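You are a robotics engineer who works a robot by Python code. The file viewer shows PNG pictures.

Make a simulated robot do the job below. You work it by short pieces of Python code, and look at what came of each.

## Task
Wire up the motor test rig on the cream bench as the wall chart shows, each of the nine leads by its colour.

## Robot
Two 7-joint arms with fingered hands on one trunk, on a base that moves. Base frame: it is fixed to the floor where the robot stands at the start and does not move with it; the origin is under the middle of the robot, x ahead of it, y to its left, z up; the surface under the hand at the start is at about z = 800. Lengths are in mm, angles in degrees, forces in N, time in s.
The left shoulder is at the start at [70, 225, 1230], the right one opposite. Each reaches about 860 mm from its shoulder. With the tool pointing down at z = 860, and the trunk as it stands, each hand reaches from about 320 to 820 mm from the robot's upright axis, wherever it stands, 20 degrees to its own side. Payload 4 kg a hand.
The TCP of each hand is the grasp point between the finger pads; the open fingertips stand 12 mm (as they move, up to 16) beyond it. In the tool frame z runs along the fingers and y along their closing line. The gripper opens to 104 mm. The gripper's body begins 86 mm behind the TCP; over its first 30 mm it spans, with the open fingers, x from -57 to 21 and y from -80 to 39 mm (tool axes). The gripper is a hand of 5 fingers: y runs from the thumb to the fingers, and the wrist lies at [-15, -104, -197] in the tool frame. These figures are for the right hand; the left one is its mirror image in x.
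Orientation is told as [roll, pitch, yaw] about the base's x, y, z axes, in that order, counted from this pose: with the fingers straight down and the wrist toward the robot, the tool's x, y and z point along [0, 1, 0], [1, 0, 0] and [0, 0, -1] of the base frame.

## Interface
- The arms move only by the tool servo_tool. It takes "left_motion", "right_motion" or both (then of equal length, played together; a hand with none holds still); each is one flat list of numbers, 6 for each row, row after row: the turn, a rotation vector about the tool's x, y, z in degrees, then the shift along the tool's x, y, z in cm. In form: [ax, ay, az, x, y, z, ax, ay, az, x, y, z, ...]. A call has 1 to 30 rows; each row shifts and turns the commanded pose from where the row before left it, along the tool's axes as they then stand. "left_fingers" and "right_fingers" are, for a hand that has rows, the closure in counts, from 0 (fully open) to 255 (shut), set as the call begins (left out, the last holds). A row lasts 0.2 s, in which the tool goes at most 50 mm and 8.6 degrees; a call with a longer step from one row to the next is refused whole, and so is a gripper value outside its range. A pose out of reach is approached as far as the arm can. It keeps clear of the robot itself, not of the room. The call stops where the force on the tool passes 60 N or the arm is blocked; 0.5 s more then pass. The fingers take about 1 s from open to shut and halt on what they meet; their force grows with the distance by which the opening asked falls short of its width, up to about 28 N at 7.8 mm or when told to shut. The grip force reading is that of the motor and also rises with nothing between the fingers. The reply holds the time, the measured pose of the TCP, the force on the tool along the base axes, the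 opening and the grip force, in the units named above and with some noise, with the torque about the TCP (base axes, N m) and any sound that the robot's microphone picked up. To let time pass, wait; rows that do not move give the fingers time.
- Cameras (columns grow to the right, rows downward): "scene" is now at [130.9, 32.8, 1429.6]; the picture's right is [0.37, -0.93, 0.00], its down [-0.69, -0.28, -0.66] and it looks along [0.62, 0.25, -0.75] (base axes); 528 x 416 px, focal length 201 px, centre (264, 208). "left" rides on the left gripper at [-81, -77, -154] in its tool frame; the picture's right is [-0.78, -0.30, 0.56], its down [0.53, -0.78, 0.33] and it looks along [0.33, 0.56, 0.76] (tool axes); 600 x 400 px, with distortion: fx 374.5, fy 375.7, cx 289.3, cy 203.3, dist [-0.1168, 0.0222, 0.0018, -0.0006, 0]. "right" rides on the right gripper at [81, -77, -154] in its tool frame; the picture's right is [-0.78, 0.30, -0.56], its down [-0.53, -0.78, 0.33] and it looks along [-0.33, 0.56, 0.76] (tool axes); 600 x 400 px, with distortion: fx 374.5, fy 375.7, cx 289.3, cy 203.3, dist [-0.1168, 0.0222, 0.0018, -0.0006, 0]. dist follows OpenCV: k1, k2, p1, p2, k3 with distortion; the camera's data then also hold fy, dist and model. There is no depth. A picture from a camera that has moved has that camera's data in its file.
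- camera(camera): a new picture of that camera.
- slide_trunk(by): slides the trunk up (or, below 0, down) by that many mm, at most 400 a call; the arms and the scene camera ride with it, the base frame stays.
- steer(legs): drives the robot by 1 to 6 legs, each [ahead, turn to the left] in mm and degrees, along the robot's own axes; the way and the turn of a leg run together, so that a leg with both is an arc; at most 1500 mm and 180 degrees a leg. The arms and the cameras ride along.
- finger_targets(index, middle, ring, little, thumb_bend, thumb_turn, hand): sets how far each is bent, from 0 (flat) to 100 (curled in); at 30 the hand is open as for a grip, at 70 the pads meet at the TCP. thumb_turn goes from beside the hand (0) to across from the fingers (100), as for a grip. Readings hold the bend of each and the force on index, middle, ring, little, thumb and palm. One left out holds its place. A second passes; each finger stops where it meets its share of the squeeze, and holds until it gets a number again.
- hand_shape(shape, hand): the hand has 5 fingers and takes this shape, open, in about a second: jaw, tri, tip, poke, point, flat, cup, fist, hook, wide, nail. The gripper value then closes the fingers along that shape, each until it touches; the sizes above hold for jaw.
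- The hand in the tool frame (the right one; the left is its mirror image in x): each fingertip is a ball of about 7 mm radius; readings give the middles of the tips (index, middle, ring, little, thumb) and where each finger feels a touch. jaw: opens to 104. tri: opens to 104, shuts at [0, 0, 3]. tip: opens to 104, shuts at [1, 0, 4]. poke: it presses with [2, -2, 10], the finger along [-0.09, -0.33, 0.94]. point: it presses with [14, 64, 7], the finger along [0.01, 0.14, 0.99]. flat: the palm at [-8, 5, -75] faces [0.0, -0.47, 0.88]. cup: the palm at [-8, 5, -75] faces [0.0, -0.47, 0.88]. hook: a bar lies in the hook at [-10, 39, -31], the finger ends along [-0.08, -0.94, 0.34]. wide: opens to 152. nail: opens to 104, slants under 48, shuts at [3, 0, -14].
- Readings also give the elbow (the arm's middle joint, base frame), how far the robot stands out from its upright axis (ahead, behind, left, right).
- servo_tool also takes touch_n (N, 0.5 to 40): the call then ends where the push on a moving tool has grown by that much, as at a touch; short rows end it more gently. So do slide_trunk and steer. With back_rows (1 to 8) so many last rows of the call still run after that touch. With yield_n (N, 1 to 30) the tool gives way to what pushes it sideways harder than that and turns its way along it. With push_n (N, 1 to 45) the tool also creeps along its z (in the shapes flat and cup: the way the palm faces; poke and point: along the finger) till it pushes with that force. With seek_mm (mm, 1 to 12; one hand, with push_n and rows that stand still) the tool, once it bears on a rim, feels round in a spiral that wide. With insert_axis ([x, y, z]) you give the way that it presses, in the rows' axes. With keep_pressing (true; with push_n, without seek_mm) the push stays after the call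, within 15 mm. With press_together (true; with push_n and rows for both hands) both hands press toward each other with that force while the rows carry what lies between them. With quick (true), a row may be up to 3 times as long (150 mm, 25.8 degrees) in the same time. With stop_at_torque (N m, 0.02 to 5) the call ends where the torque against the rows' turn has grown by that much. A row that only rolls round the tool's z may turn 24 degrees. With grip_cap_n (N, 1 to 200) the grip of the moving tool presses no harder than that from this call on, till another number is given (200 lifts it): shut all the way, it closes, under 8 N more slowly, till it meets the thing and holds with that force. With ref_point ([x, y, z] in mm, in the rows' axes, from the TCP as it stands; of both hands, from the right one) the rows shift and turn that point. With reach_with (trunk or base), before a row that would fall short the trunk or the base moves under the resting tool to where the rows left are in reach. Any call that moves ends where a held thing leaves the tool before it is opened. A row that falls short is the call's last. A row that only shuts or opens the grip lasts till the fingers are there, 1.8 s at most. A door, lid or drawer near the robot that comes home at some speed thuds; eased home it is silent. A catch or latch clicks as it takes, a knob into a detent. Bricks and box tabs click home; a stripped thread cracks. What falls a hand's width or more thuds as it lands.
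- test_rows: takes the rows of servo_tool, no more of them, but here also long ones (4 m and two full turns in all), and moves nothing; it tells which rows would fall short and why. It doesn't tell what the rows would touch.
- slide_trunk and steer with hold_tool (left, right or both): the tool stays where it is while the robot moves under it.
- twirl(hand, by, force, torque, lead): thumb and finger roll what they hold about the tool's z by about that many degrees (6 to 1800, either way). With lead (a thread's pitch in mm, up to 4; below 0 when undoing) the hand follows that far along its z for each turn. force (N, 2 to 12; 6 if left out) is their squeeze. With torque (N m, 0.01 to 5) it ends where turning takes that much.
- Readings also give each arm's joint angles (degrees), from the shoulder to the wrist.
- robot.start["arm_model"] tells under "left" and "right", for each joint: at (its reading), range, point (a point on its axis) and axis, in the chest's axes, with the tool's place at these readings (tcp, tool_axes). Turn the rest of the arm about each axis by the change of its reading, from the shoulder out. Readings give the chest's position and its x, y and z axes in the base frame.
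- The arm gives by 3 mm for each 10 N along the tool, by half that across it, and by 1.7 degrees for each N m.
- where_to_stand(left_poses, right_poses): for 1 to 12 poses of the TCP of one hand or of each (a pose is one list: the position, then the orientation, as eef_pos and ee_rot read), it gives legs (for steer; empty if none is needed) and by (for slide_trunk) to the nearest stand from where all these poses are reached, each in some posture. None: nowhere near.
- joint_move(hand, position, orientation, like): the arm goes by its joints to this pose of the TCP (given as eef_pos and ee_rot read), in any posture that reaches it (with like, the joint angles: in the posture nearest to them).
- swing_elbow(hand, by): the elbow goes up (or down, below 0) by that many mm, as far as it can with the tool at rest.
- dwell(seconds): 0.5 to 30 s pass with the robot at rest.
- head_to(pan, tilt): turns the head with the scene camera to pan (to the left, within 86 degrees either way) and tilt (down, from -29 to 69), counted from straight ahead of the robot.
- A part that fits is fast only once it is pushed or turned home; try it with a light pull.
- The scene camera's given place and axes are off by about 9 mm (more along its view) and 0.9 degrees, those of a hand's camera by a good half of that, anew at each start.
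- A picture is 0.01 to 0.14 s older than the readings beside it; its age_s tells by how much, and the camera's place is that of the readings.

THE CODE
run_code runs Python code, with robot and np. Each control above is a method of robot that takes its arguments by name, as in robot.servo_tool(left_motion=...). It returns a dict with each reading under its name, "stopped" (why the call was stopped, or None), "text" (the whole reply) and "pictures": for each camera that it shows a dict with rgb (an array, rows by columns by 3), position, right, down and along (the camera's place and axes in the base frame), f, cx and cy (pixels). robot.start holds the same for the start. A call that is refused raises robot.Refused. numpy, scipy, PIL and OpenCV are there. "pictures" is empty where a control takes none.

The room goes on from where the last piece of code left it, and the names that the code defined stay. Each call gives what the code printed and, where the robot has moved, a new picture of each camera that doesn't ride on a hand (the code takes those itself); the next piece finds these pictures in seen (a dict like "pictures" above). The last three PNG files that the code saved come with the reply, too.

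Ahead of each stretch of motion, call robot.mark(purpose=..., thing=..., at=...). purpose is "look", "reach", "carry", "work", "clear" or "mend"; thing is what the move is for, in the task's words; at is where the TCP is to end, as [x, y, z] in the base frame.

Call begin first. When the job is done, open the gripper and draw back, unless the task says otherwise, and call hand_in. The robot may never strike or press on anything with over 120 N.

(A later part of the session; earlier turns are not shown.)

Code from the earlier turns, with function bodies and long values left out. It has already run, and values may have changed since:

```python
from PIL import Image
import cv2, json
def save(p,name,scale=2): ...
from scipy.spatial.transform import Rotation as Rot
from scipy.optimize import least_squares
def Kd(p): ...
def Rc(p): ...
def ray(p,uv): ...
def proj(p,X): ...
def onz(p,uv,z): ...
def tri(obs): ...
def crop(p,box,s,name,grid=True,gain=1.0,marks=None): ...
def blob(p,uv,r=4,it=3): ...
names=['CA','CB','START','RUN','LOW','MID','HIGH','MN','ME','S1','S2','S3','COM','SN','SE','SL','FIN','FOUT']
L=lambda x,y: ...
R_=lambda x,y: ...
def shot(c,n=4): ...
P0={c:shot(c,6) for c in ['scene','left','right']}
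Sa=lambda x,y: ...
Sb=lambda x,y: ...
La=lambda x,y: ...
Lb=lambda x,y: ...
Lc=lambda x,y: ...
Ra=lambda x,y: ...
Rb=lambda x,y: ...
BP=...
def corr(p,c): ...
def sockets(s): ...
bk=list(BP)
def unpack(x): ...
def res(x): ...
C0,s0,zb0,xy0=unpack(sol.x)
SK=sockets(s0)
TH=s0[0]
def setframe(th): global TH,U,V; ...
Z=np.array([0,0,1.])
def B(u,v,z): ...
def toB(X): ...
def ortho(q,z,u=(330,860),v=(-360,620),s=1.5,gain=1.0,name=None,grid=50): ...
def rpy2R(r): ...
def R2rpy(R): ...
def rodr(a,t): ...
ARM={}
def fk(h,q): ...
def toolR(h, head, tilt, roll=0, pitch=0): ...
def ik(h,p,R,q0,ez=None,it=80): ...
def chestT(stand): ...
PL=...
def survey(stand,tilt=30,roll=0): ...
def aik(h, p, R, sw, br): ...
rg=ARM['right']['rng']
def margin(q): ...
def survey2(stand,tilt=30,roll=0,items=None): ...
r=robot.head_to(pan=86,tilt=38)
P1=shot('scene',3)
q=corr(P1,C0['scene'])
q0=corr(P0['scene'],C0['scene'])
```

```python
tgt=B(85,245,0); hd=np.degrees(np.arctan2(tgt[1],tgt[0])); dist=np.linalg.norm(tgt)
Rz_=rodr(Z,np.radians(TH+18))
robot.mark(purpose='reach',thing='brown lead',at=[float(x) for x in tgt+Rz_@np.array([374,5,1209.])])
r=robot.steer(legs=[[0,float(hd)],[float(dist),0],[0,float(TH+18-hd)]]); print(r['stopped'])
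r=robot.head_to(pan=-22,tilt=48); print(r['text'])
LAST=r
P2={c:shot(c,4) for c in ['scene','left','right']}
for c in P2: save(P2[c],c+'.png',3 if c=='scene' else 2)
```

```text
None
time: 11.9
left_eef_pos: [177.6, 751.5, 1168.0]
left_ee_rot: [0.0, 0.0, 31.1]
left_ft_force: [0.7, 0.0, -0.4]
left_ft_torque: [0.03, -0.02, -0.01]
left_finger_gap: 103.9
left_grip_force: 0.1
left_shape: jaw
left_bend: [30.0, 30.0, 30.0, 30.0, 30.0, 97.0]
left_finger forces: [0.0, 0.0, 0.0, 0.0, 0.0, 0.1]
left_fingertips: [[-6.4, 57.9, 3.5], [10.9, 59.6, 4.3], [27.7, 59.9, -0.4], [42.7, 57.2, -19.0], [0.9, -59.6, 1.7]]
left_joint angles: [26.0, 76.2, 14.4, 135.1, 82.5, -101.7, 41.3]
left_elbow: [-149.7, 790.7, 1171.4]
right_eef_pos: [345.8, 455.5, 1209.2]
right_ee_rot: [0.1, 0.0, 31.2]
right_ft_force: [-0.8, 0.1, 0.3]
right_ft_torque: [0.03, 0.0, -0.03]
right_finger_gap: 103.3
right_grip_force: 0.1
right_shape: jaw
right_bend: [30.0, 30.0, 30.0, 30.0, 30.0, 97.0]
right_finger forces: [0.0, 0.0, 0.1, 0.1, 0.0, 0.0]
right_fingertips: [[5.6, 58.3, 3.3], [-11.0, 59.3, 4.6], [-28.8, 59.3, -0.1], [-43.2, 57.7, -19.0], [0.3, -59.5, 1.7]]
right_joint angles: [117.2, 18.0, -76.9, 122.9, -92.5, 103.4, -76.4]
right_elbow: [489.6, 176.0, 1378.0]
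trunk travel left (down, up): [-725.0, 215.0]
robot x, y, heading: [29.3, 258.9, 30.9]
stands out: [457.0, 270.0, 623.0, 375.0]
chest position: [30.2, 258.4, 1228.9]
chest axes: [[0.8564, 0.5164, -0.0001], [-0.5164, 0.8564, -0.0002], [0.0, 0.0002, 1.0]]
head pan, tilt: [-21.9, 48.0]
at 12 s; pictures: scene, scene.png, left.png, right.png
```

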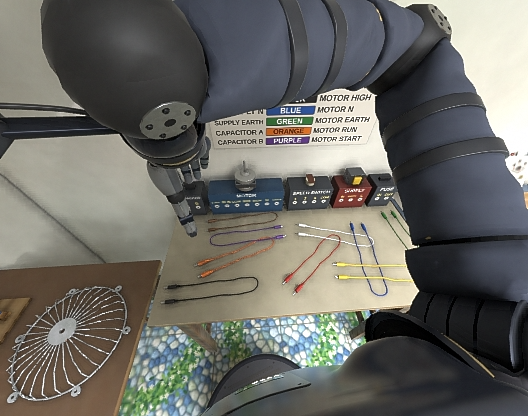

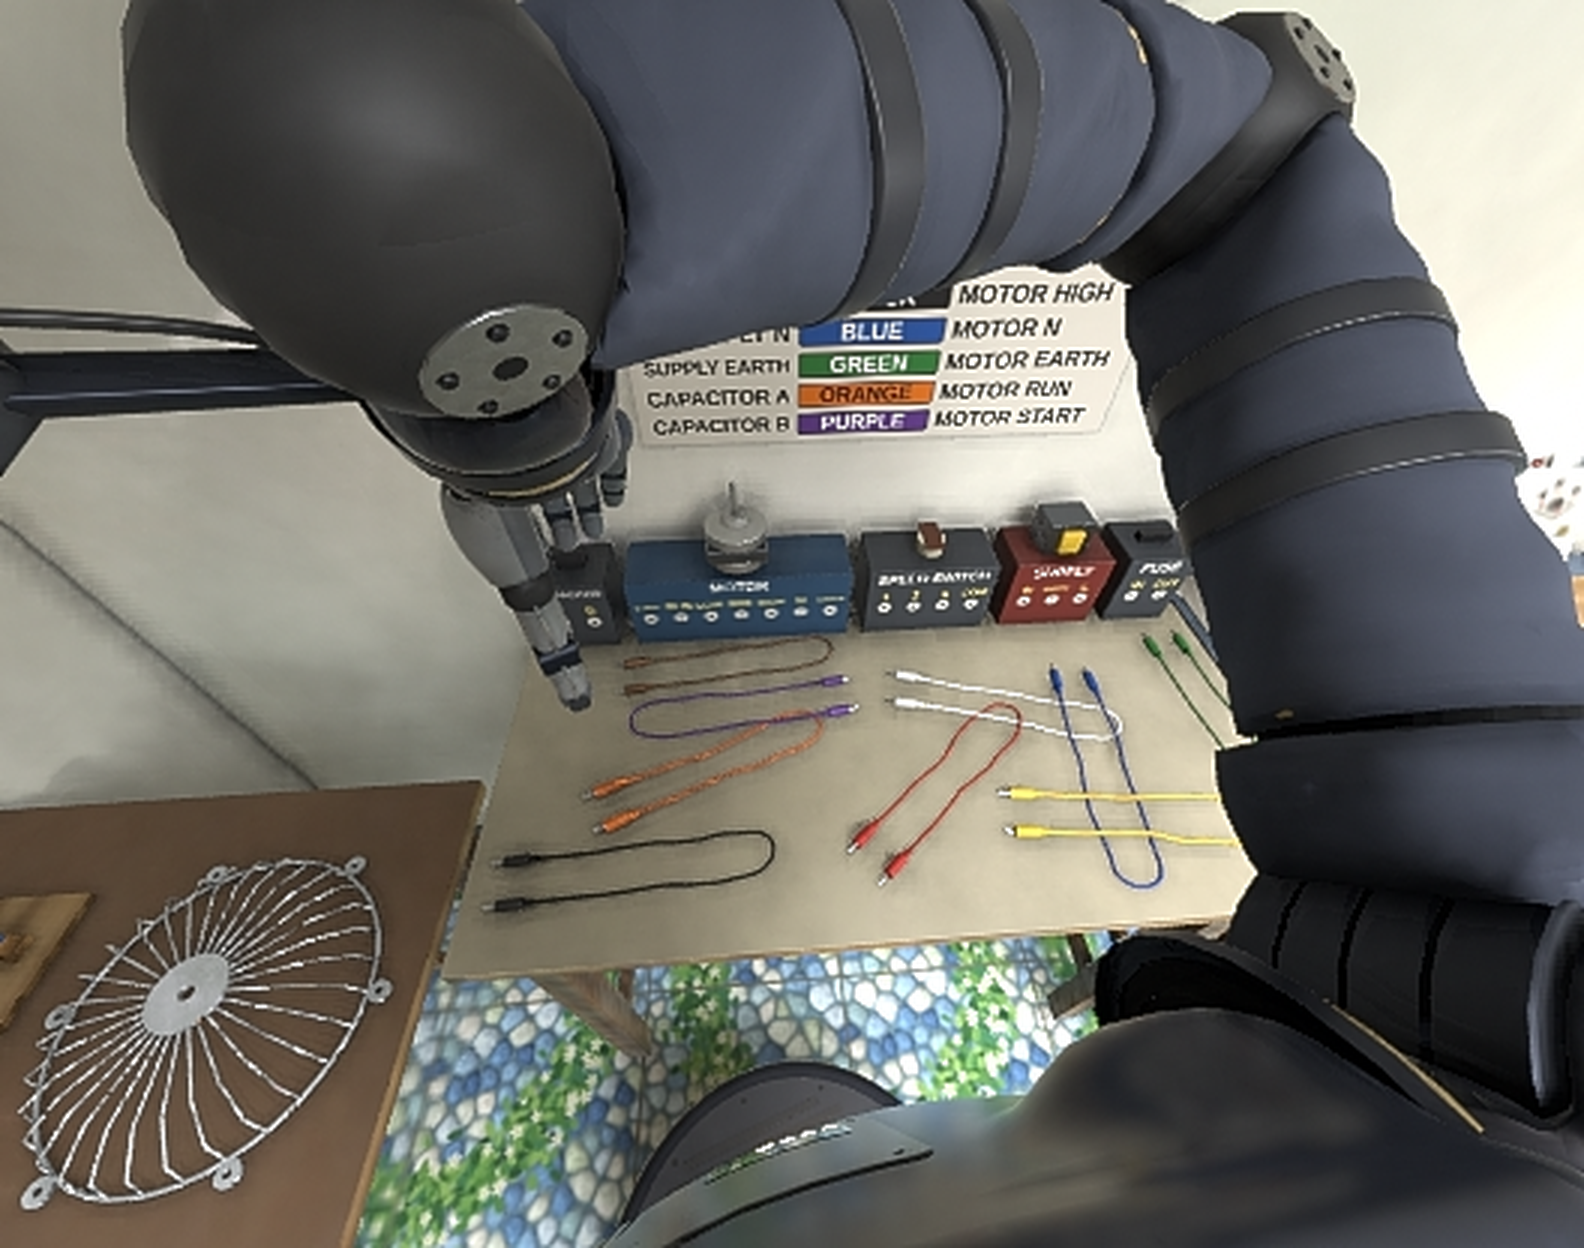

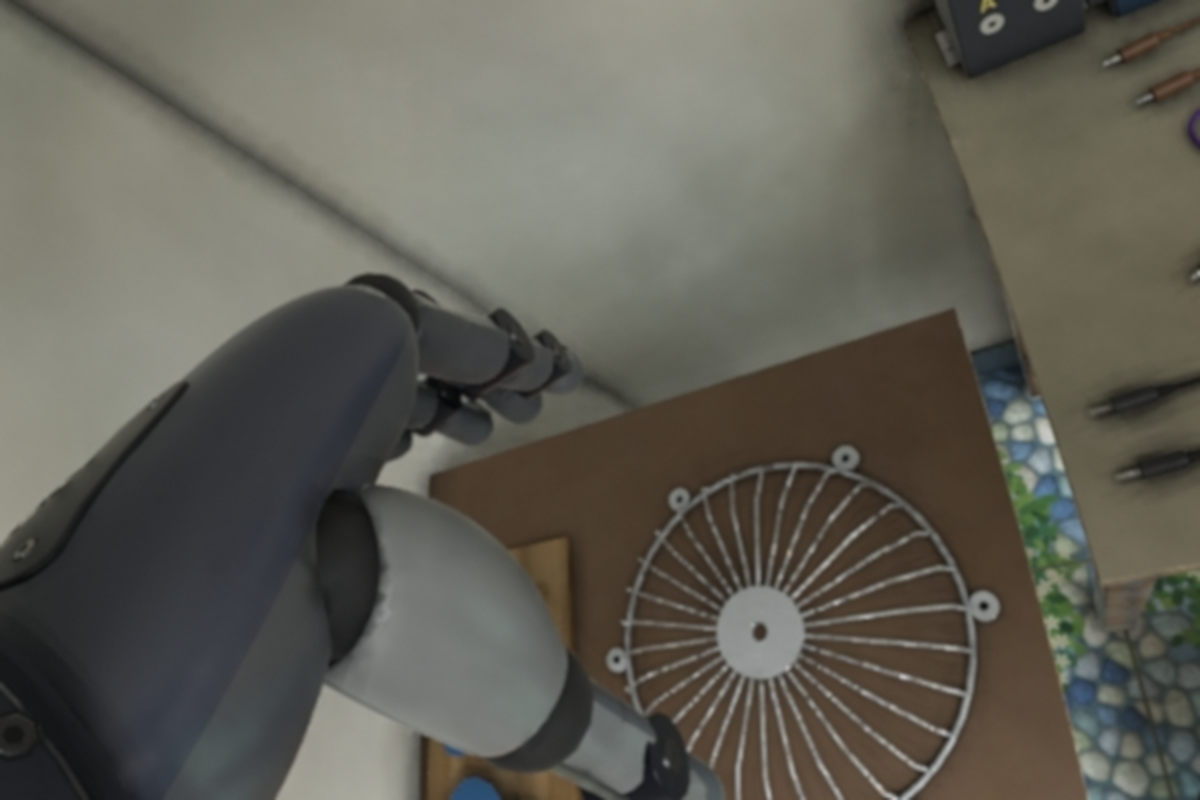

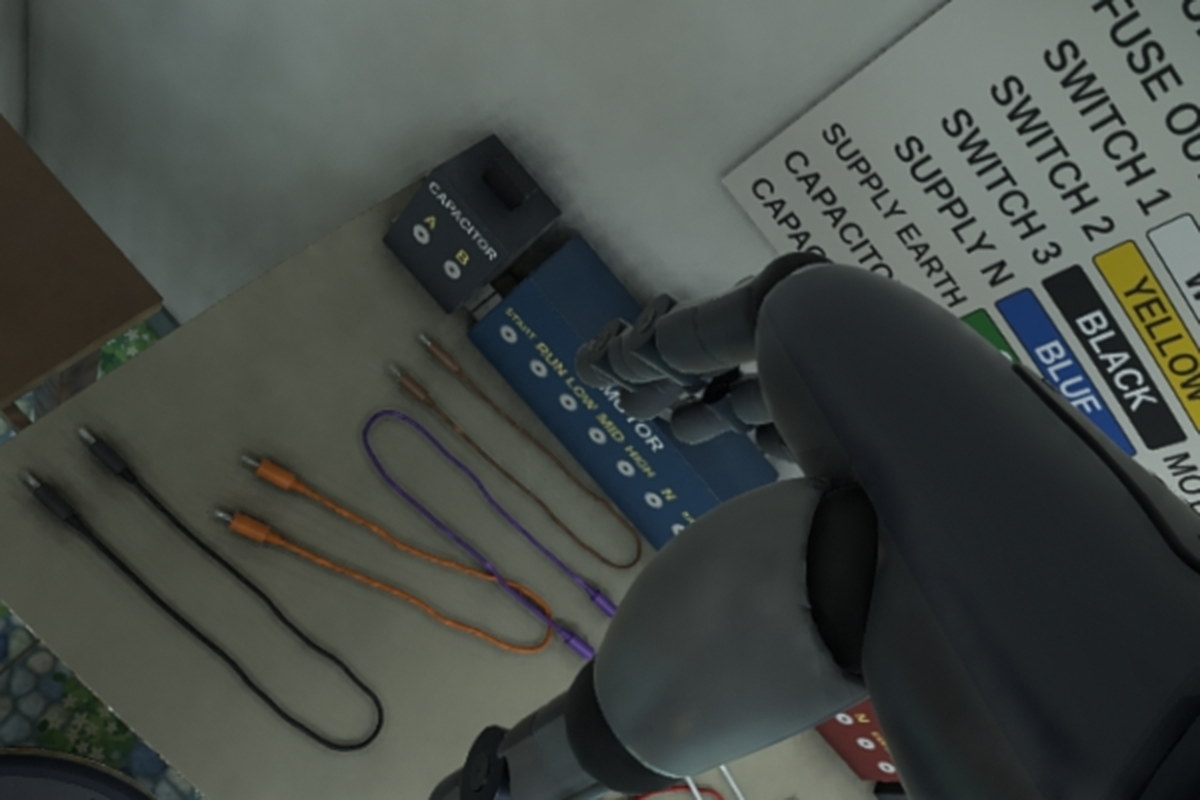

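```python
from scipy import ndimage as ndi
CAL={c:C0[c].copy() for c in C0}
def cq(p): return corr(p,CAL[p['cam']])
RO,RI=7.5,2.5
def ringfit(p,X,search=5,ro=None,ri=None):
    ro=ro or RO; ri=ri or RI
    q=cq(p)
    if ((X-q['position'])@Rc(q))[2]<50: return None
    c=proj(q,X); H,W=p['rgb'].shape[:2]
    A=np.array([proj(q,X+V*4)-proj(q,X-V*4),proj(q,X+Z*4)-proj(q,X-Z*4)]).T/8
    ext=np.linalg.norm(A,axis=1)*(ro+1.5)+1.5
    Xc=(X-q['position'])@Rc(q)
    if np.hypot(*Xc[:2])/Xc[2]>(2 if p['cam']=='scene' else 1.2): return None
    if not(ext[0]<c[0]<W-1-ext[0] and ext[1]<c[1]<H-1-ext[1]): return None
    g=p['rgbf'].min(2); sig=0.6 if p['cam']=='scene' else 1.1
    rx,ry=np.ceil(ext).astype(int)+1
    ss=4; yy,xx=np.mgrid[-(ry+3)*ss:(ry+3)*ss+1,-(rx+3)*ss:(rx+3)*ss+1]/ss
    w=np.linalg.inv(A); rr=np.hypot(w[0,0]*xx+w[0,1]*yy,w[1,0]*xx+w[1,1]*yy)
    T=ndi.gaussian_filter(((rr<ro)&(rr>ri)).astype(float),sig*ss)[::ss,::ss]
    m=(ndi.distance_transform_edt(rr>ro)/ss)[::ss,::ss]<2.2
    xs,ys,t=xx[::ss,::ss][m],yy[::ss,::ss][m],T[m]; t=(t-t.mean())/t.std()
    def ncc(d):
        v=ndi.map_coordinates(g,[ys+c[1]+d[1],xs+c[0]+d[0]],order=1,mode='nearest'); return (v*t).mean()/(v.std()+0.5)
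    best=max([(ncc((dx,dy)),dx,dy) for dx in np.arange(-search,search+.1,1) for dy in np.arange(-search,search+.1,1)])
    from scipy.optimize import minimize
    o=minimize(lambda d:-ncc(d),best[1:],method='Nelder-Mead',options=dict(xatol=0.02,fatol=1e-4,initial_simplex=np.array(best[1:])+np.array([[0,0],[.5,0],[0,.5]])))
    return c+o.x,-o.fun,o.x
VIEWS=[]
def addview(p,grp,search=5,thr=0.85,skip=(),show=True):
    ob={}
    for n in names:
        if n in skip: continue
        o=ringfit(p,SK[n],search if p['cam']!='scene' else 3)
        if o and o[1]>thr:
            ob[n]=o[0]
            if show: print(p['cam'],n,o[2],round(o[1],3),end='; ')
    if show: print()
    VIEWS.append(dict(p={k:v for k,v in p.items() if k not in('rgb','rgbf')},grp=grp,ob=ob)); return ob
for c in P0: addview(P0[c],0)
addview(P1,0)
for c in P2: addview(P2[c],1,7)
```

```text
scene CA [0.09 0.08] 0.935; scene CB [-0.05  0.06] 0.932; scene START [0.07 0.14] 0.926; scene RUN [0.03 0.26] 0.896; scene LOW [0.05 0.32] 0.853; scene MN [ 0.04 -0.08] 0.889; scene ME [0.08 0.01] 0.934; scene S1 [0.1  0.06] 0.957; scene S2 [0.02 0.05] 0.956; scene S3 [0.   0.02] 0.964; scene COM [-0.12  0.1 ] 0.955; scene SN [0.06 0.2 ] 0.916; scene SE [-0.21  0.07] 0.961; scene SL [-0.1   0.05] 0.952; scene FOUT [-0.1   0.19] 0.962; 
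left START [ 0.06 -0.07] 0.951; left RUN [-0.05  0.11] 0.932; left MID [-0.03  0.  ] 0.934; left HIGH [-0.08 -0.  ] 0.939; left MN [0.02 0.08] 0.937; left ME [ 0.02 -0.01] 0.944; left S1 [-0.02  0.06] 0.947; left S2 [ 0.12 -0.  ] 0.937; left S3 [0. 0.] 0.942; left COM [0.02 0.01] 0.936; left SN [-0.1   0.01] 0.954; 
right ME [-0.05 -0.04] 0.935; right S1 [-0.1  -0.16] 0.91; right S2 [-0.06 -0.06] 0.916; right S3 [0.16 0.18] 0.91; right COM [0.03 0.18] 0.924; right SN [-0.1  0. ] 0.929; right SE [-0.1   0.01] 0.924; right SL [-0.11  0.15] 0.919; right FIN [-0.11  0.2 ] 0.921; right FOUT [-0.07  0.  ] 0.931; 
scene CA [-2.51 -0.02] 0.927; scene START [-2.36 -0.23] 0.931; scene RUN [-2.38 -0.28] 0.945; scene LOW [-2.3  -0.17] 0.933; scene MID [-2.52 -0.34] 0.953; scene HIGH [-2.44 -0.49] 0.948; scene MN [-2.37 -0.56] 0.962; scene ME [-2.31 -0.65] 0.946; scene S1 [-2.22 -0.47] 0.94; 
scene CB [-2.53 -1.  ] 0.916; scene START [-2.41 -0.97] 0.923; scene RUN [-2.35 -0.77] 0.93; scene LOW [-2.4  -0.96] 0.881; scene MID [-2.43 -0.69] 0.896; scene HIGH [-2.48 -0.93] 0.884; scene MN [-2.52 -0.68] 0.927; scene ME [-2.52 -0.48] 0.921; scene S1 [-2.54 -0.47] 0.932; scene S2 [-2.81 -0.68] 0.931; scene S3 [-2.76 -0.44] 0.911; scene COM [-2.66 -0.63] 0.942; scene SN [-2.94 -0.7 ] 0.923; scene SE [-2.87 -0.47] 0.957; scene SL [-2.93 -0.79] 0.923; scene FIN [-3.23 -0.31] 0.93; scene FOUT [-3.33 -0.48] 0.903; 
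left CA [-10.01   4.44] 0.934; 
right CA [-6.65 -6.02] 0.911; right CB [-6.6  -5.87] 0.923; right START [-6.32 -5.68] 0.936; right RUN [-6.18 -5.65] 0.93; right LOW [-5.91 -5.5 ] 0.94; right MID [-5.56 -5.18] 0.94; right HIGH [-5.47 -5.12] 0.939; right MN [-5.22 -4.96] 0.944; right SN [-3.76 -3.78] 0.939; right SE [-3.4  -3.34] 0.956; right SL [-2.95 -3.16] 0.94;
at 12 s; pictures: none, as the robot has not moved
```

```python
cams=['scene','left','right']
SP=s0.copy(); ZB=zb0; XY=xy0.copy(); GO=np.zeros((4,3)); CURG=1
def grpT(p,g):
    q=dict(p); R=rodr(Z,np.radians(g[2])); c=np.array([30,258,0.])
    q['position']=R@(p['position']-c)+c+[g[0],g[1],0]
    for k in('right','down','along'): q[k]=R@p[k]
    return q
EXTRA=[]
def BA(gs=(0.5,0.05),show=True,psd=2.0):
    global SP,ZB,XY,SK,GO
    def unp(x): return {c:x[6*i:6*i+6] for i,c in enumerate(cams)},x[18:27],x[27],x[28:40].reshape(4,3),x[40:].reshape(-1,2)
    def res(x,info=False):
        C,s,zb,go,xy=unp(x); S=sockets(s); r=[]; inf=[]
        r+=list((go/np.array([gs[0],gs[0],gs[1]])).ravel()); r.append((s[3]-38)/psd)
        for c in C:
            k=1 if c=='scene' else 0.55
            r+=list(C[c][:3]/(np.array([4,4,7])*k))+list(C[c][3:]/(0.52*k))
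            q=corr(grpT(P0[c],go[0]),C[c])
            ii=[i for i,n in enumerate(bk) if c in BP[n][1]]
            r+=list(((proj(q,np.array([[*xy[i],zb+BP[bk[i]][0]] for i in ii]))-np.array([BP[bk[i]][1][c] for i in ii]))/0.6).ravel())
        for vw in VIEWS:
            if not vw['ob']: continue
            p=vw['p']; 
            if vw['grp']!=CURG: p=grpT(p,go[vw['grp']])
            q=corr(p,C[p['cam']]); ns=list(vw['ob'])
            e=proj(q,np.array([S[n] for n in ns]))-np.array([vw['ob'][n] for n in ns]); r+=list((e/0.25).ravel()); inf.append((p['cam'],len(ns),e.mean(0),round(float(np.sqrt((e**2).mean())),2)))
        for f in EXTRA: r+=list(f(C,s,zb))
        return inf if info else np.array(r)
    x0=np.r_[np.concatenate([CAL[c] for c in cams]),SP,ZB,GO.ravel(),XY.ravel()]
    sol=least_squares(res,x0,loss='soft_l1'); C,SP,ZB,GO,XY=unp(sol.x)
    for c in cams: CAL[c]=C[c].copy()
    SK=sockets(SP); setframe(SP[0])
    sd=np.sqrt(np.diag(np.linalg.inv(sol.jac.T@sol.jac)))
    if show:
        for i,c in enumerate(cams): print(c,CAL[c],'+-',sd[6*i:6*i+6])
        print(SP,'+-',sd[18:27]); print('zb',round(ZB,2),round(sd[27],2),'GO',GO[0],'cost',round(sol.cost,1))
        for i in res(sol.x,True)[-10:]: print(i)
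BA(); print(); BA(gs=(8,0.5))
```

```text
scene [ 0.95 10.32 -9.    0.78  0.12 -0.42] +- [1.53 2.89 2.22 0.13 0.13 0.09]
left [-0.53 -0.53  2.09 -0.08 -0.5  -0.19] +- [1.91 1.72 2.59 0.18 0.21 0.11]
right [ 4.02  1.27 12.48  0.15  0.19 -0.  ] +- [2.3  1.57 2.37 0.13 0.13 0.09]
[  13.63  775.46  844.82   40.04  512.13  397.96   83.58 -110.4  -264.21] +- [0.12 2.03 3.38 0.13 1.11 0.85 0.71 1.12 1.59]
zb 796.95 3.51 GO [-0.29  0.06  0.02] cost 35.4
('scene', 15, array([0.03, 0.  ]), 0.09)
('left', 11, array([-0.01, -0.02]), 0.06)
('right', 10, array([-0.03,  0.01]), 0.09)
('scene', 9, array([-0.03, -0.  ]), 0.08)
('scene', 17, array([-0.02,  0.  ]), 0.13)
('left', 1, array([0.28, 0.61]), 0.48)
('right', 11, array([ 0.04, -0.03]), 0.12)

scene [ 0.98 10.25 -9.07  0.75  0.19 -0.35] +- [1.55 3.02 2.29 0.13 0.15 0.13]
left [-0.1  -1.07  1.57 -0.03 -0.41 -0.1 ] +- [1.94 1.9  3.66 0.2  0.23 0.14]
right [ 4.53  1.97 12.43  0.08  0.21  0.07] +- [2.43 2.21 2.93 0.14 0.17 0.15]
[  13.54  773.01  846.28   39.92  511.48  397.67   84.24 -109.16 -262.47] +- [0.18 5.79 6.28 0.38 2.53 1.59 1.81 3.47 4.91]
zb 798.58 6.73 GO [-0.76  0.7   0.04] cost 34.7
('scene', 15, array([ 0.02, -0.  ]), 0.09)
('left', 11, array([-0.01, -0.02]), 0.05)
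('right', 10, array([-0.02,  0.01]), 0.09)
('scene', 9, array([-0.02, -0.01]), 0.08)
('scene', 17, array([-0.02,  0.01]), 0.13)
('left', 1, array([0.28, 0.67]), 0.52)
('right', 11, array([ 0.03, -0.02]), 0.11)
at 12 s; pictures: none, as the robot has not moved
```

```python
BA(gs=(0.3,0.03),show=False,psd=2.0)
robot.mark(purpose='reach',thing='brown lead',at=[float(x) for x in B(690,400,900)])
r=robot.hand_shape(shape='tip',hand='right'); LAST=r
print({k:v for k,v in r.items() if k.startswith('right')})
p=shot('right',3); save(p,'a.png',2)
ortho(cq(P2['right']),ZB+6,u=(400,790),v=(130,580),s=3,gain=1.7,name='b.png')
```

```text
{'right_eef_pos': [345.7, 455.4, 1209.2], 'right_ee_rot': [0.1, 0.0, 31.2], 'right_ft_force': [-0.4, 0.0, 0.5], 'right_ft_torque': [0.03, 0.01, 0.01], 'right_finger_gap': 103.2, 'right_grip_force': 0.0, 'right_shape': 'tip', 'right_bend': [30.0, 92.0, 93.0, 92.0, 30.0, 97.0], 'right_finger forces': [0.1, 0.1, 0.0, 0.1, 0.0, 0.1], 'right_fingertips': [[0.7, 58.0, 3.1], [-8.4, -4.5, -45.2], [-25.0, -6.5, -53.3], [-37.3, -9.4, -56.7], [0.3, -59.5, 1.7]], 'right_joint angles': [117.2, 18.0, -76.9, 122.9, -92.4, 103.4, -76.4], 'right_elbow': [489.6, 176.0, 1378.0]}
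at 13 s; pictures: scene, a.png, b.png
```

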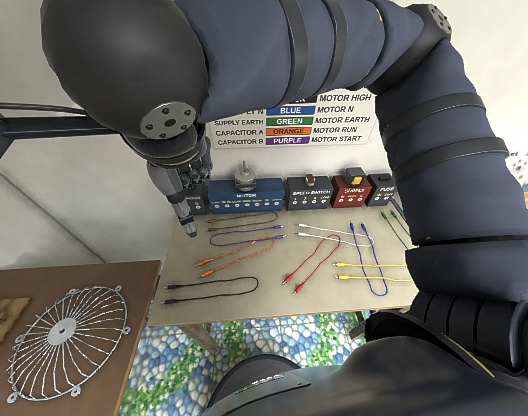

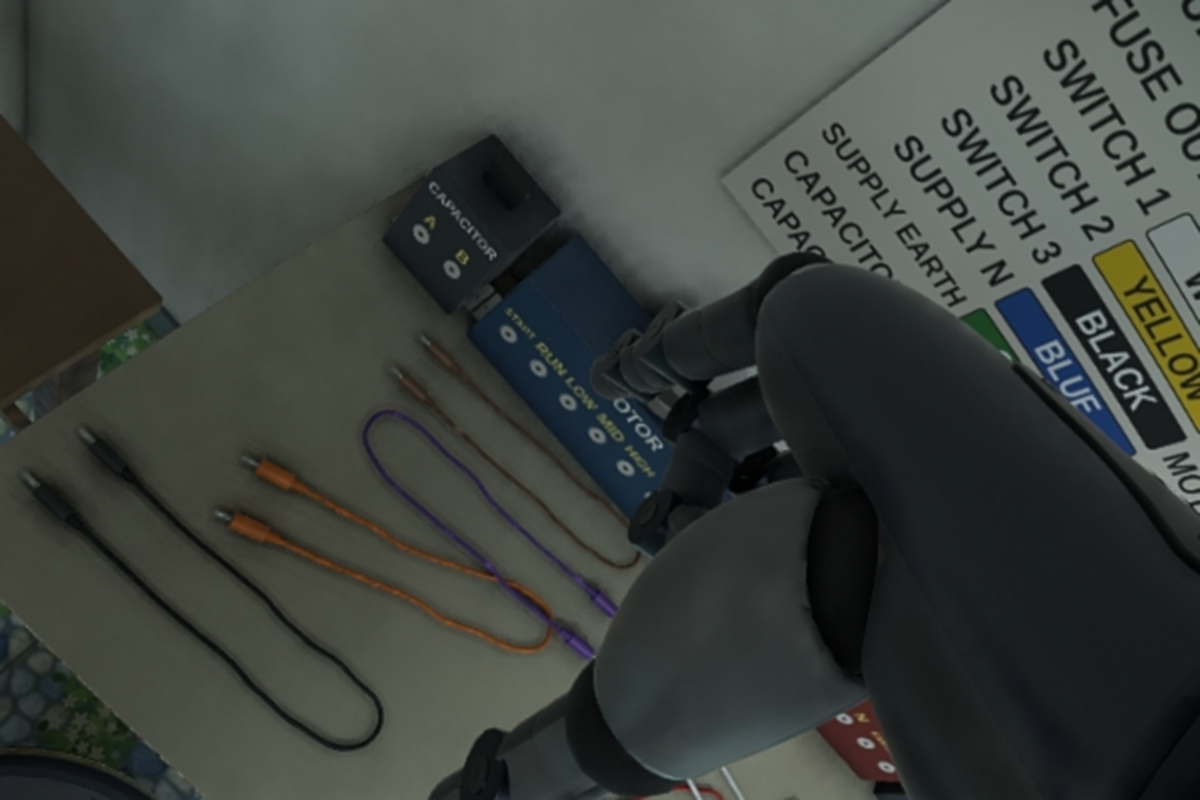

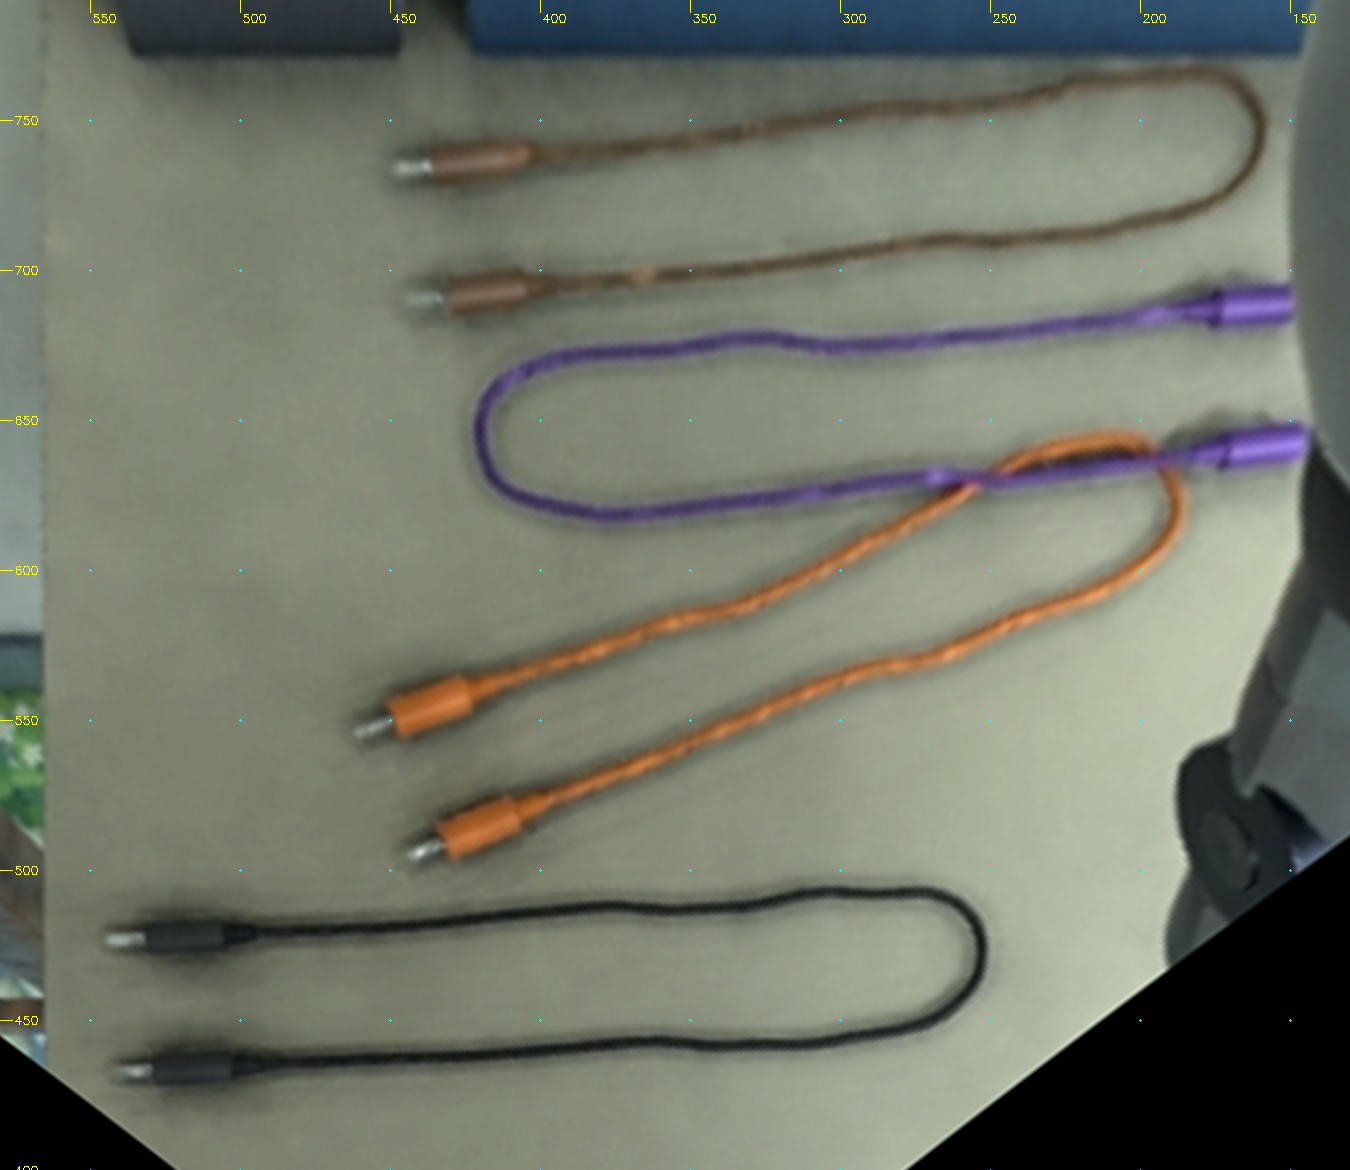

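```python
def pose(h,r=None):
    r=r or LAST; return np.array(r[h+'_eef_pos'],float),rpy2R(r[h+'_ee_rot'])
for h,pp,rr in [('right',P0['right'],robot.start),('right',P2['right'],LAST),('left',P0['left'],robot.start),('left',P2['left'],LAST)]:
    p,R=pose(h,rr); print(h,(pp['position']-p)@R,(R.T@Rc(pp)).T.ravel().round(4)*100)
def chest(r=None):
    r=r or LAST; return np.array(r['chest position']),np.array(r['chest axes']).T
c,Rb_=chest(); print(toB(c))
pT=B(600,385,990); RT=toolR('right',96,30)
qs=np.array(LAST['right_joint angles'])
for sw in (40,50,60,70,80):
    o=aik('right',Rb_.T@(pT-c),Rb_.T@RT,sw,-1); print(sw,o[0],o[1])
qT=aik('right',Rb_.T@(pT-c),Rb_.T@RT,60,-1)[0]
for t in np.linspace(0,1,11):
    p,R,pts,_=fk('right',qs+(qT-qs)*t); print(round(t,1),toB(c+Rb_@p),'cam',toB(c+Rb_@(p+R@[81,-77,-154])),'wr',toB(c+Rb_@pts[5]),'cam chest',p+R@[81,-77,-154])
# row convention check
print(robot.test_rows(right_motion=[0,0,90,10,0,0])['text']); p,R=pose('right'); print(p+R@[100,0,0]+R@rodr(Z,np.pi/2)@[0.7,58,3.1])
```

```text
right [  81.7  -78.2 -154. ] [-77.53  29.61 -55.79 -53.5  -77.74  33.08 -33.58  55.49  76.11]
right [  81.93  -76.34 -153.86] [-77.5   29.52 -55.87 -53.43 -77.83  32.98 -33.75  55.41  76.09]
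left [ -81.33  -74.7  -154.84] [-77.71 -29.79  55.44  53.48 -77.7   33.21  33.18  55.46  76.31]
left [ -81.82  -74.23 -153.9 ] [-77.66 -29.65  55.59  53.46 -77.71  33.23  33.34  55.52  76.2 ]
[  90.37  243.96 1228.9 ]
40 [ 37.24  21.68 -43.2  118.39  21.5  -86.37  76.48] [ 270.06 -334.28 -239.22]
50 [ 43.98  27.33 -51.53 118.39  25.45 -82.85  84.6 ] [ 287.32 -362.7  -207.39]
60 [ 51.95  31.97 -61.02 118.39  28.9  -78.82  92.55] [ 303.54 -384.97 -170.52]
70 [ 61.12  35.32 -71.64 118.39  31.8  -74.35 100.37] [ 318.23 -400.4  -129.72]
80 [ 71.21  37.15 -83.14 118.39  34.1  -69.55 108.15] [ 330.95 -408.54  -86.23]
0.0 [ 444.48  359.81 1207.77] cam [ 347.08  414.06 1361.97] wr [ 349.74  314.28 1405.27] cam chest [295.85  85.37 133.12]
0.1 [ 369.89  401.05 1185.72] cam [ 367.85  420.9  1374.95] wr [ 373.38  313.53 1391.59] cam chest [317.71  85.68 146.09]
0.2 [ 306.36  434.49 1210.65] cam [ 407.98  420.17 1370.88] wr [ 396.31  312.1  1374.91] cam chest [355.78  72.97 142.03]
0.3 [ 281.21  462.72 1266.15] cam [ 449.47  412.84 1339.72] wr [ 418.11  309.86 1355.29] cam chest [393.16  53.55 110.87]
0.4 [ 305.45  486.4  1323.67] cam [ 471.63  400.47 1288.92] wr [ 438.38  306.69 1332.86] cam chest [410.61  35.12  60.07]
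0.5 [ 371.17  503.66 1355.36] cam [ 466.3   386.55 1239.43] wr [ 456.72  302.5  1307.79] cam chest [401.36  23.44  10.57]
0.6 [ 457.36  510.95 1344.44] cam [ 444.53  375.99 1210.91] wr [ 472.76  297.17 1280.33] cam chest [377.43  19.9  -17.95]
0.7 [ 539.26  504.58 1288.89] cam [ 429.34  372.48 1207.19] wr [ 486.16  290.62 1250.79] cam chest [361.89  21.09 -21.67]
0.8 [ 596.52  481.91 1199.13] cam [ 439.59  375.17 1212.83] wr [ 496.62  282.78 1219.52] cam chest [372.47  20.59 -16.03]
0.9 [ 617.36  441.85 1092.81] cam [ 476.74  377.58 1203.73] wr [ 503.88  273.58 1186.93] cam chest [408.64  11.76 -25.13]
1.0 [599.51 385.03 989.92] cam [ 524.03  370.05 1163.95] wr [ 507.76  262.99 1153.44] cam chest [451.5   -9.57 -64.91]
right hand would fall short: row 1 (row 1: the arm would meet the robot's body; short by 17.0 mm and 16.0 degrees; the last pose is in reach with the trunk moved by 150.0 mm; with reach_with the robot looks for a place from which the rows are in reach)
right fingertips at the last pose, as now bent (base frame): [[325.0, 491.0, 1206.0], [286.0, 540.0, 1254.0], [270.0, 534.0, 1262.0], [259.0, 529.0, 1265.0], [265.0, 591.0, 1207.0]]
[ 324.54  491.69 1206.17]
at 13 s; pictures: scene
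```

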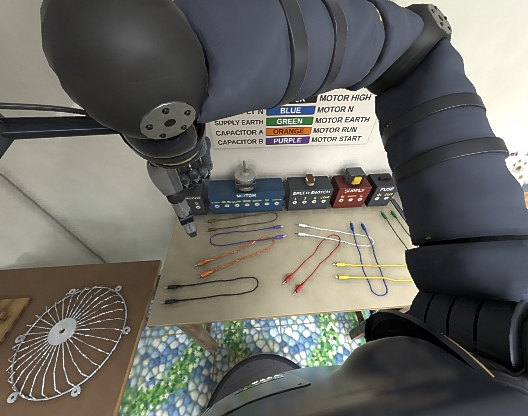

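```python
LOG=[]
def fl(x): return [round(float(a),3) for a in np.ravel(x)]
def brief(r,h):
    p,R=pose(h,r)
    print('t',r['time'],'stop',r['stopped'],'| tcp',toB(p),'rpy',r[h+'_ee_rot'],'| F',toB(r[h+'_ft_force']),'gap',r[h+'_finger_gap'],'grip',r[h+'_grip_force'],'ff',r[h+'_finger forces'],'\n   q',r[h+'_joint angles'],'elb',toB(r[h+'_elbow']),'chest',r['chest position'][2],'tips',r[h+'_fingertips'][0],r[h+'_fingertips'][4])
    extra={k:v for k,v in r.items() if not k.startswith(('left_','right_')) and k not in('stopped','text','time','pictures','trunk travel left (down, up)','robot x, y, heading','stands out','chest position','chest axes','head pan, tilt')}
    extra.update({k:v for k,v in r.items() if k.startswith(('left_','right_')) and k not in robot.start})
    if extra: print('   ',extra)
def look(h,n=3):
    p=shot(h,n); p['tool']=pose(h); p['tips']=np.array(LAST[h+'_fingertips']); LOG.append({k:v for k,v in p.items() if k not in('rgbf',)}); return p
robot.mark(purpose='reach',thing='brown lead',at=fl(pT))
try:
    r=robot.joint_move(hand='right',position=fl(pT),orientation=fl(R2rpy(RT)),like=fl(qT)); LAST=r; brief(r,'right')
    p=look('right'); save(p,'a.png',2); print(toB(pT),R2rpy(RT),(p['position']-p['tool'][0])@p['tool'][1])
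except robot.Refused as e: print('refused',e)
```

```text
t 17.5 stop None | tcp [600.17 384.85 989.9 ] rpy [29.8, -0.1, 19.8] | F [ 0.   0.  -0.3] gap 103.9 grip 0.0 ff [0.0, 0.0, 0.0, 0.0, 0.1, 0.0] 
   q [50.0, 31.2, -58.8, 118.4, 28.1, -79.6, 90.7] elb [ 489.93  -29.33 1050.1 ] chest 1229.0 tips [-0.4, 57.7, 2.4] [-0.7, -59.6, 1.5]
[600. 385. 990.] [30.    0.   19.66] [  81.65  -77.23 -153.56]
at 18 s; pictures: scene, a.png
```

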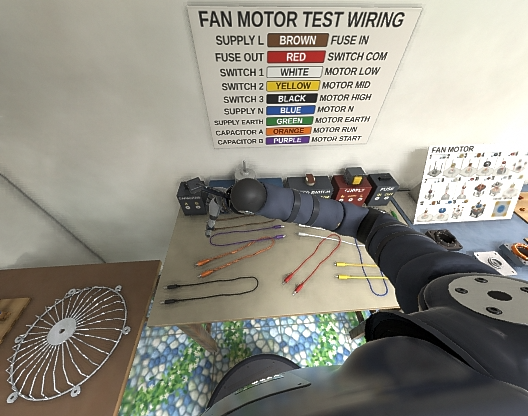

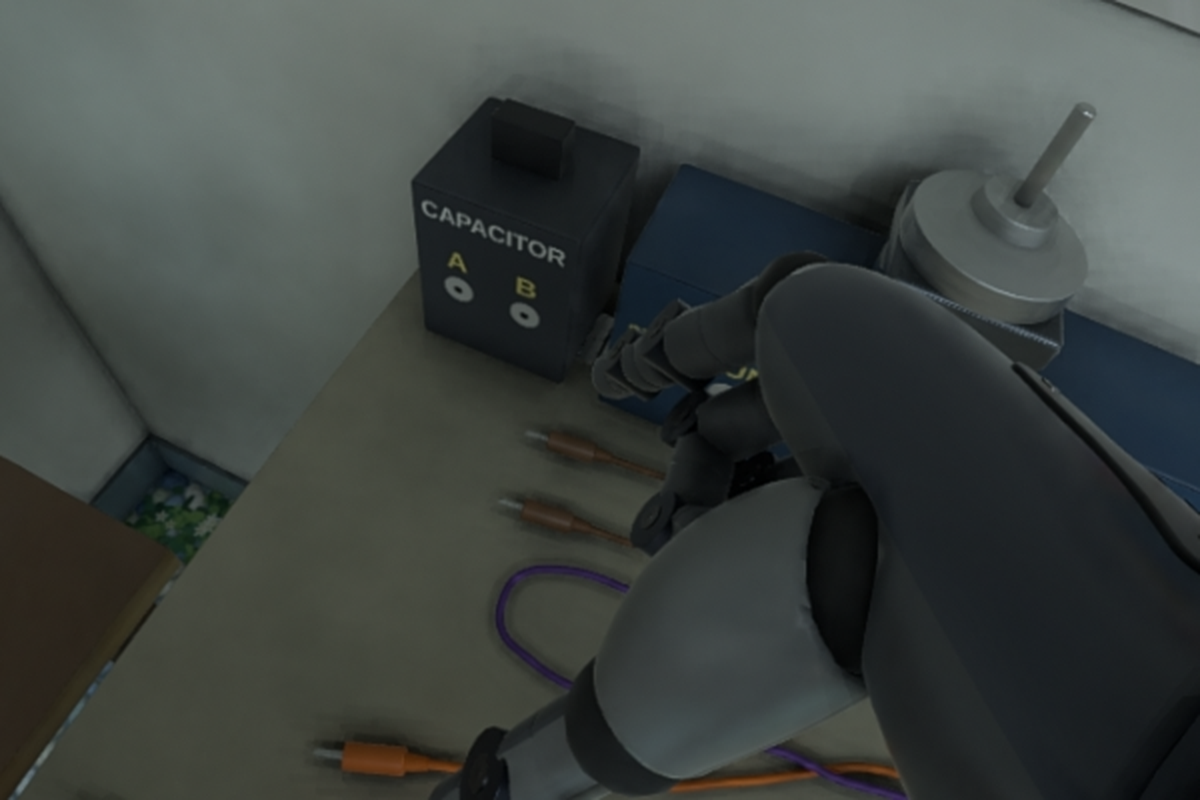

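```python
P3=p; addview(P3,1,5); BA(gs=(0.3,0.03))
PD=dict(L=26.,R=6.5,pl=14.,pr=2.7)
def outline(q,c,f,d=None,parts=('side','front','back','pin')):
    # silhouette samples of plug (centre of body c, axis f): 3D points, outward 3D offsets, weights
    d=d or PD; L,R=d['L'],d['R']; o=q['position']-c; op=o-f*(o@f); D=np.linalg.norm(op); e1=op/D; e2=np.cross(f,e1)
    P_=[];N=[];W=[]
    def side(r,a,b,n,w):
        al=np.arccos(r/D)
        for s in(1,-1):
            nn=np.cos(al)*e1+s*np.sin(al)*e2
            for t in np.linspace(a,b,n): P_.append(c+f*t+nn*r);N.append(nn);W.append(w)
    if 'side' in parts: side(R,-L/2+1.5,L/2-1.5,16,1)
    for nm,sg in(('front',1),('back',-1)):
        if nm not in parts: continue
        vis=(o@f)*sg>L/2   # end face visible -> outer arc is the far one
        for a in list(np.radians([-70,-60,-50,-40,40,50,60,70])):
            nn=np.cos(a)*e1*(-1 if vis else 1)+np.sin(a)*e2
            P_.append(c+f*sg*L/2+nn*R);N.append(f*sg);W.append(1)
    if 'pin' in parts: side(d['pr'],L/2+3,L/2+d['pl']-2,7,0.5)
    return np.array(P_),np.array(N),np.array(W)
def feat(p):
    if 'feat' not in p:
        g=np.log(p['rgbf']+8); m=g.mean(2,keepdims=True); p['feat']=np.concatenate([(g-m)*2.5,m],2)
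    return p['feat']
def samp(im,uv): return np.stack([ndi.map_coordinates(im[...,k],[uv[:,1],uv[:,0]],order=1,mode='nearest') for k in range(im.shape[2])],1)
def escore(p,q,c,f,d=None,parts=('side','front','back','pin'),dl=1.0,mask=None):
    X,N,W=outline(q,c,f,d,parts); a=proj(q,X); n=proj(q,X+N*0.5)-a; n/=np.linalg.norm(n,axis=1)[:,None]+1e-9
    if 'lin' not in p:
        g=np.sqrt(p['rgbf']+4); m=g.mean(2,keepdims=True); p['lin']=np.concatenate([(g-m)*2.5,m],2)
    F=p['lin']; g=np.linalg.norm(samp(F,a+n*dl)-samp(F,a-n*dl),axis=1)
    if mask is not None: W=W*(ndi.map_coordinates(mask,[a[:,1],a[:,0]],order=1,mode='nearest'))
    return (g*W).sum()/max(W.sum(),1e-6)
from scipy.optimize import minimize
def dirv(head,pit=0): a=np.radians(head);b=np.radians(pit); return (np.cos(a)*U+np.sin(a)*V)*np.cos(b)+Z*np.sin(b)
def nm(fun,x0,steps):
    x0=np.array(x0,float); return minimize(fun,x0,method='Nelder-Mead',options=dict(xatol=0.02,fatol=1e-5,maxiter=1500,initial_simplex=np.vstack([x0,x0+np.diag(steps)])))
def fitflat(p,u,v,head,rng=3,z=None,mask=None):
    q=cq(p); z=ZB+PD['R'] if z is None else z
    fun=lambda x,dl=1.0:-escore(p,q,B(x[0],x[1],z),dirv(x[2]),dl=dl,mask=mask)
    c=sorted([(fun((u+a,v+b,head+h),1.5),u+a,v+b,head+h) for a in np.arange(-rng,rng+.1,1) for b in np.arange(-rng,rng+.1,1) for h in(-5,0,5)])
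    o=min([nm(fun,k[1:],[.5,.5,2]) for k in c[:3]],key=lambda o:o.fun); return o.x,-o.fun
def wire(q,c,f,d=None):
    d=d or PD; e1=np.cross(f,[0.3,0.2,1]);e1/=np.linalg.norm(e1);e2=np.cross(f,e1); a=np.linspace(0,2*np.pi,25)
    circ=lambda t,r:c+f*t+r*(np.cos(a)[:,None]*e1+np.sin(a)[:,None]*e2)
    hull=lambda X:cv2.convexHull(proj(q,X).astype(np.float32))[:,0]
    return [hull(np.vstack([circ(-d['L']/2,d['R']),circ(d['L']/2,d['R'])])),hull(np.vstack([circ(d['L']/2,d['pr']),circ(d['L']/2+d['pl'],d['pr'])]))]
def show(p,plugs=(),name=None,half=45,s=8,gain=None,ctr=None,pts=(),rings=()):
    q=cq(p); ctr=proj(q,plugs[0][0]) if ctr is None else np.array(ctr)
    hx,hy=(half,half) if np.isscalar(half) else half
    x0,y0=int(ctr[0]-hx),int(ctr[1]-hy)
    if gain is None:
        sub=p['rgb'][max(y0,0):y0+2*hy,max(x0,0):x0+2*hx]; gain=min(3,235/max(np.percentile(sub,99),1))
    out=crop(p,(x0,y0,x0+2*hx,y0+2*hy),s,None,gain=gain)
    for c,f in plugs:
        for w in wire(q,c,f): cv2.polylines(out,[np.round((w-[x0,y0])*s*16).astype(np.int32)],True,(0,255,255),1,cv2.LINE_AA,4)
    for X in pts:
        m=(proj(q,X)-[x0,y0])*s; cv2.drawMarker(out,(int(m[0]),int(m[1])),(255,0,255),cv2.MARKER_CROSS,11,1)
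    for X in rings:
        a=np.linspace(0,2*np.pi,33)
        for rr in (RO,RI):
            w=proj(q,X+rr*(np.cos(a)[:,None]*V+np.sin(a)[:,None]*Z)); cv2.polylines(out,[np.round((w-[x0,y0])*s*16).astype(np.int32)],True,(255,80,255),1,cv2.LINE_AA,4)
    if name: Image.fromarray(out).save(name)
    return out
ims=[]
for pp in (P3,P2['right']):
    for n,g in [('brown2',(692,417,96)),('orange1',(554,437,108))]:
        x,sc_=fitflat(pp,*g,rng=4); c,f=B(x[0],x[1],ZB+6.5),dirv(x[2])
        o=nm(lambda y:-escore(pp,cq(pp),B(y[0],y[1],ZB+6.5),dirv(y[2]),dict(L=y[3],R=y[4],pl=14,pr=y[5])),[*x,26,6.5,2.7],[.5,.5,1,1,.3,.3])
        print(n,x,sc_,o.x); ims.append(show(pp,[(c,f)],half=(40,28),s=9))
Image.fromarray(np.vstack([np.hstack(ims[:2]),np.hstack(ims[2:])])).save('a.png')
show(P3,ctr=(245,150),half=(40,25),s=14,name='b.png',rings=[SK['CA'],SK['CB']]);
```

```text
scene [ 0.93 10.3  -9.04  0.79  0.09 -0.44] +- [1.54 2.86 2.21 0.13 0.12 0.08]
left [-0.65 -0.37  2.11 -0.09 -0.53 -0.22] +- [1.93 1.67 2.52 0.17 0.21 0.1 ]
right [ 3.84  1.13 12.38  0.18  0.19 -0.03] +- [2.25 1.52 2.33 0.12 0.12 0.07]
[  13.66  776.04  844.62   40.06  512.28  398.03   83.46 -110.64 -264.56] +- [0.09 1.52 3.18 0.09 0.86 0.71 0.65 0.91 1.23]
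zb 796.72 3.29 GO [-0.13  0.03  0.01] cost 35.6
('scene', 15, array([0.03, 0.01]), 0.09)
('left', 11, array([-0.01, -0.02]), 0.06)
('right', 10, array([-0.04,  0.02]), 0.09)
('scene', 9, array([-0.04,  0.  ]), 0.08)
('scene', 17, array([-0.02, -0.  ]), 0.13)
('left', 1, array([0.28, 0.6 ]), 0.46)
('right', 11, array([ 0.04, -0.03]), 0.12)
brown2 [694.1 419.8  99.1] 1.1532476267301996 [693.82 419.64  96.53  25.19   5.59   1.49]
orange1 [555.72 438.47 111.25] 2.8941128128682707 [555.68 438.36 110.02  26.4    5.78   1.72]
brown2 [692.27 417.54  96.44] 1.3331181504016052 [692.34 417.47  96.4   24.98   5.88   2.07]
orange1 [554.42 436.78 109.57] 3.3537449769035503 [554.42 436.3  109.82  25.32   5.9    1.66]
at 18 s; pictures: a.png, b.png
```

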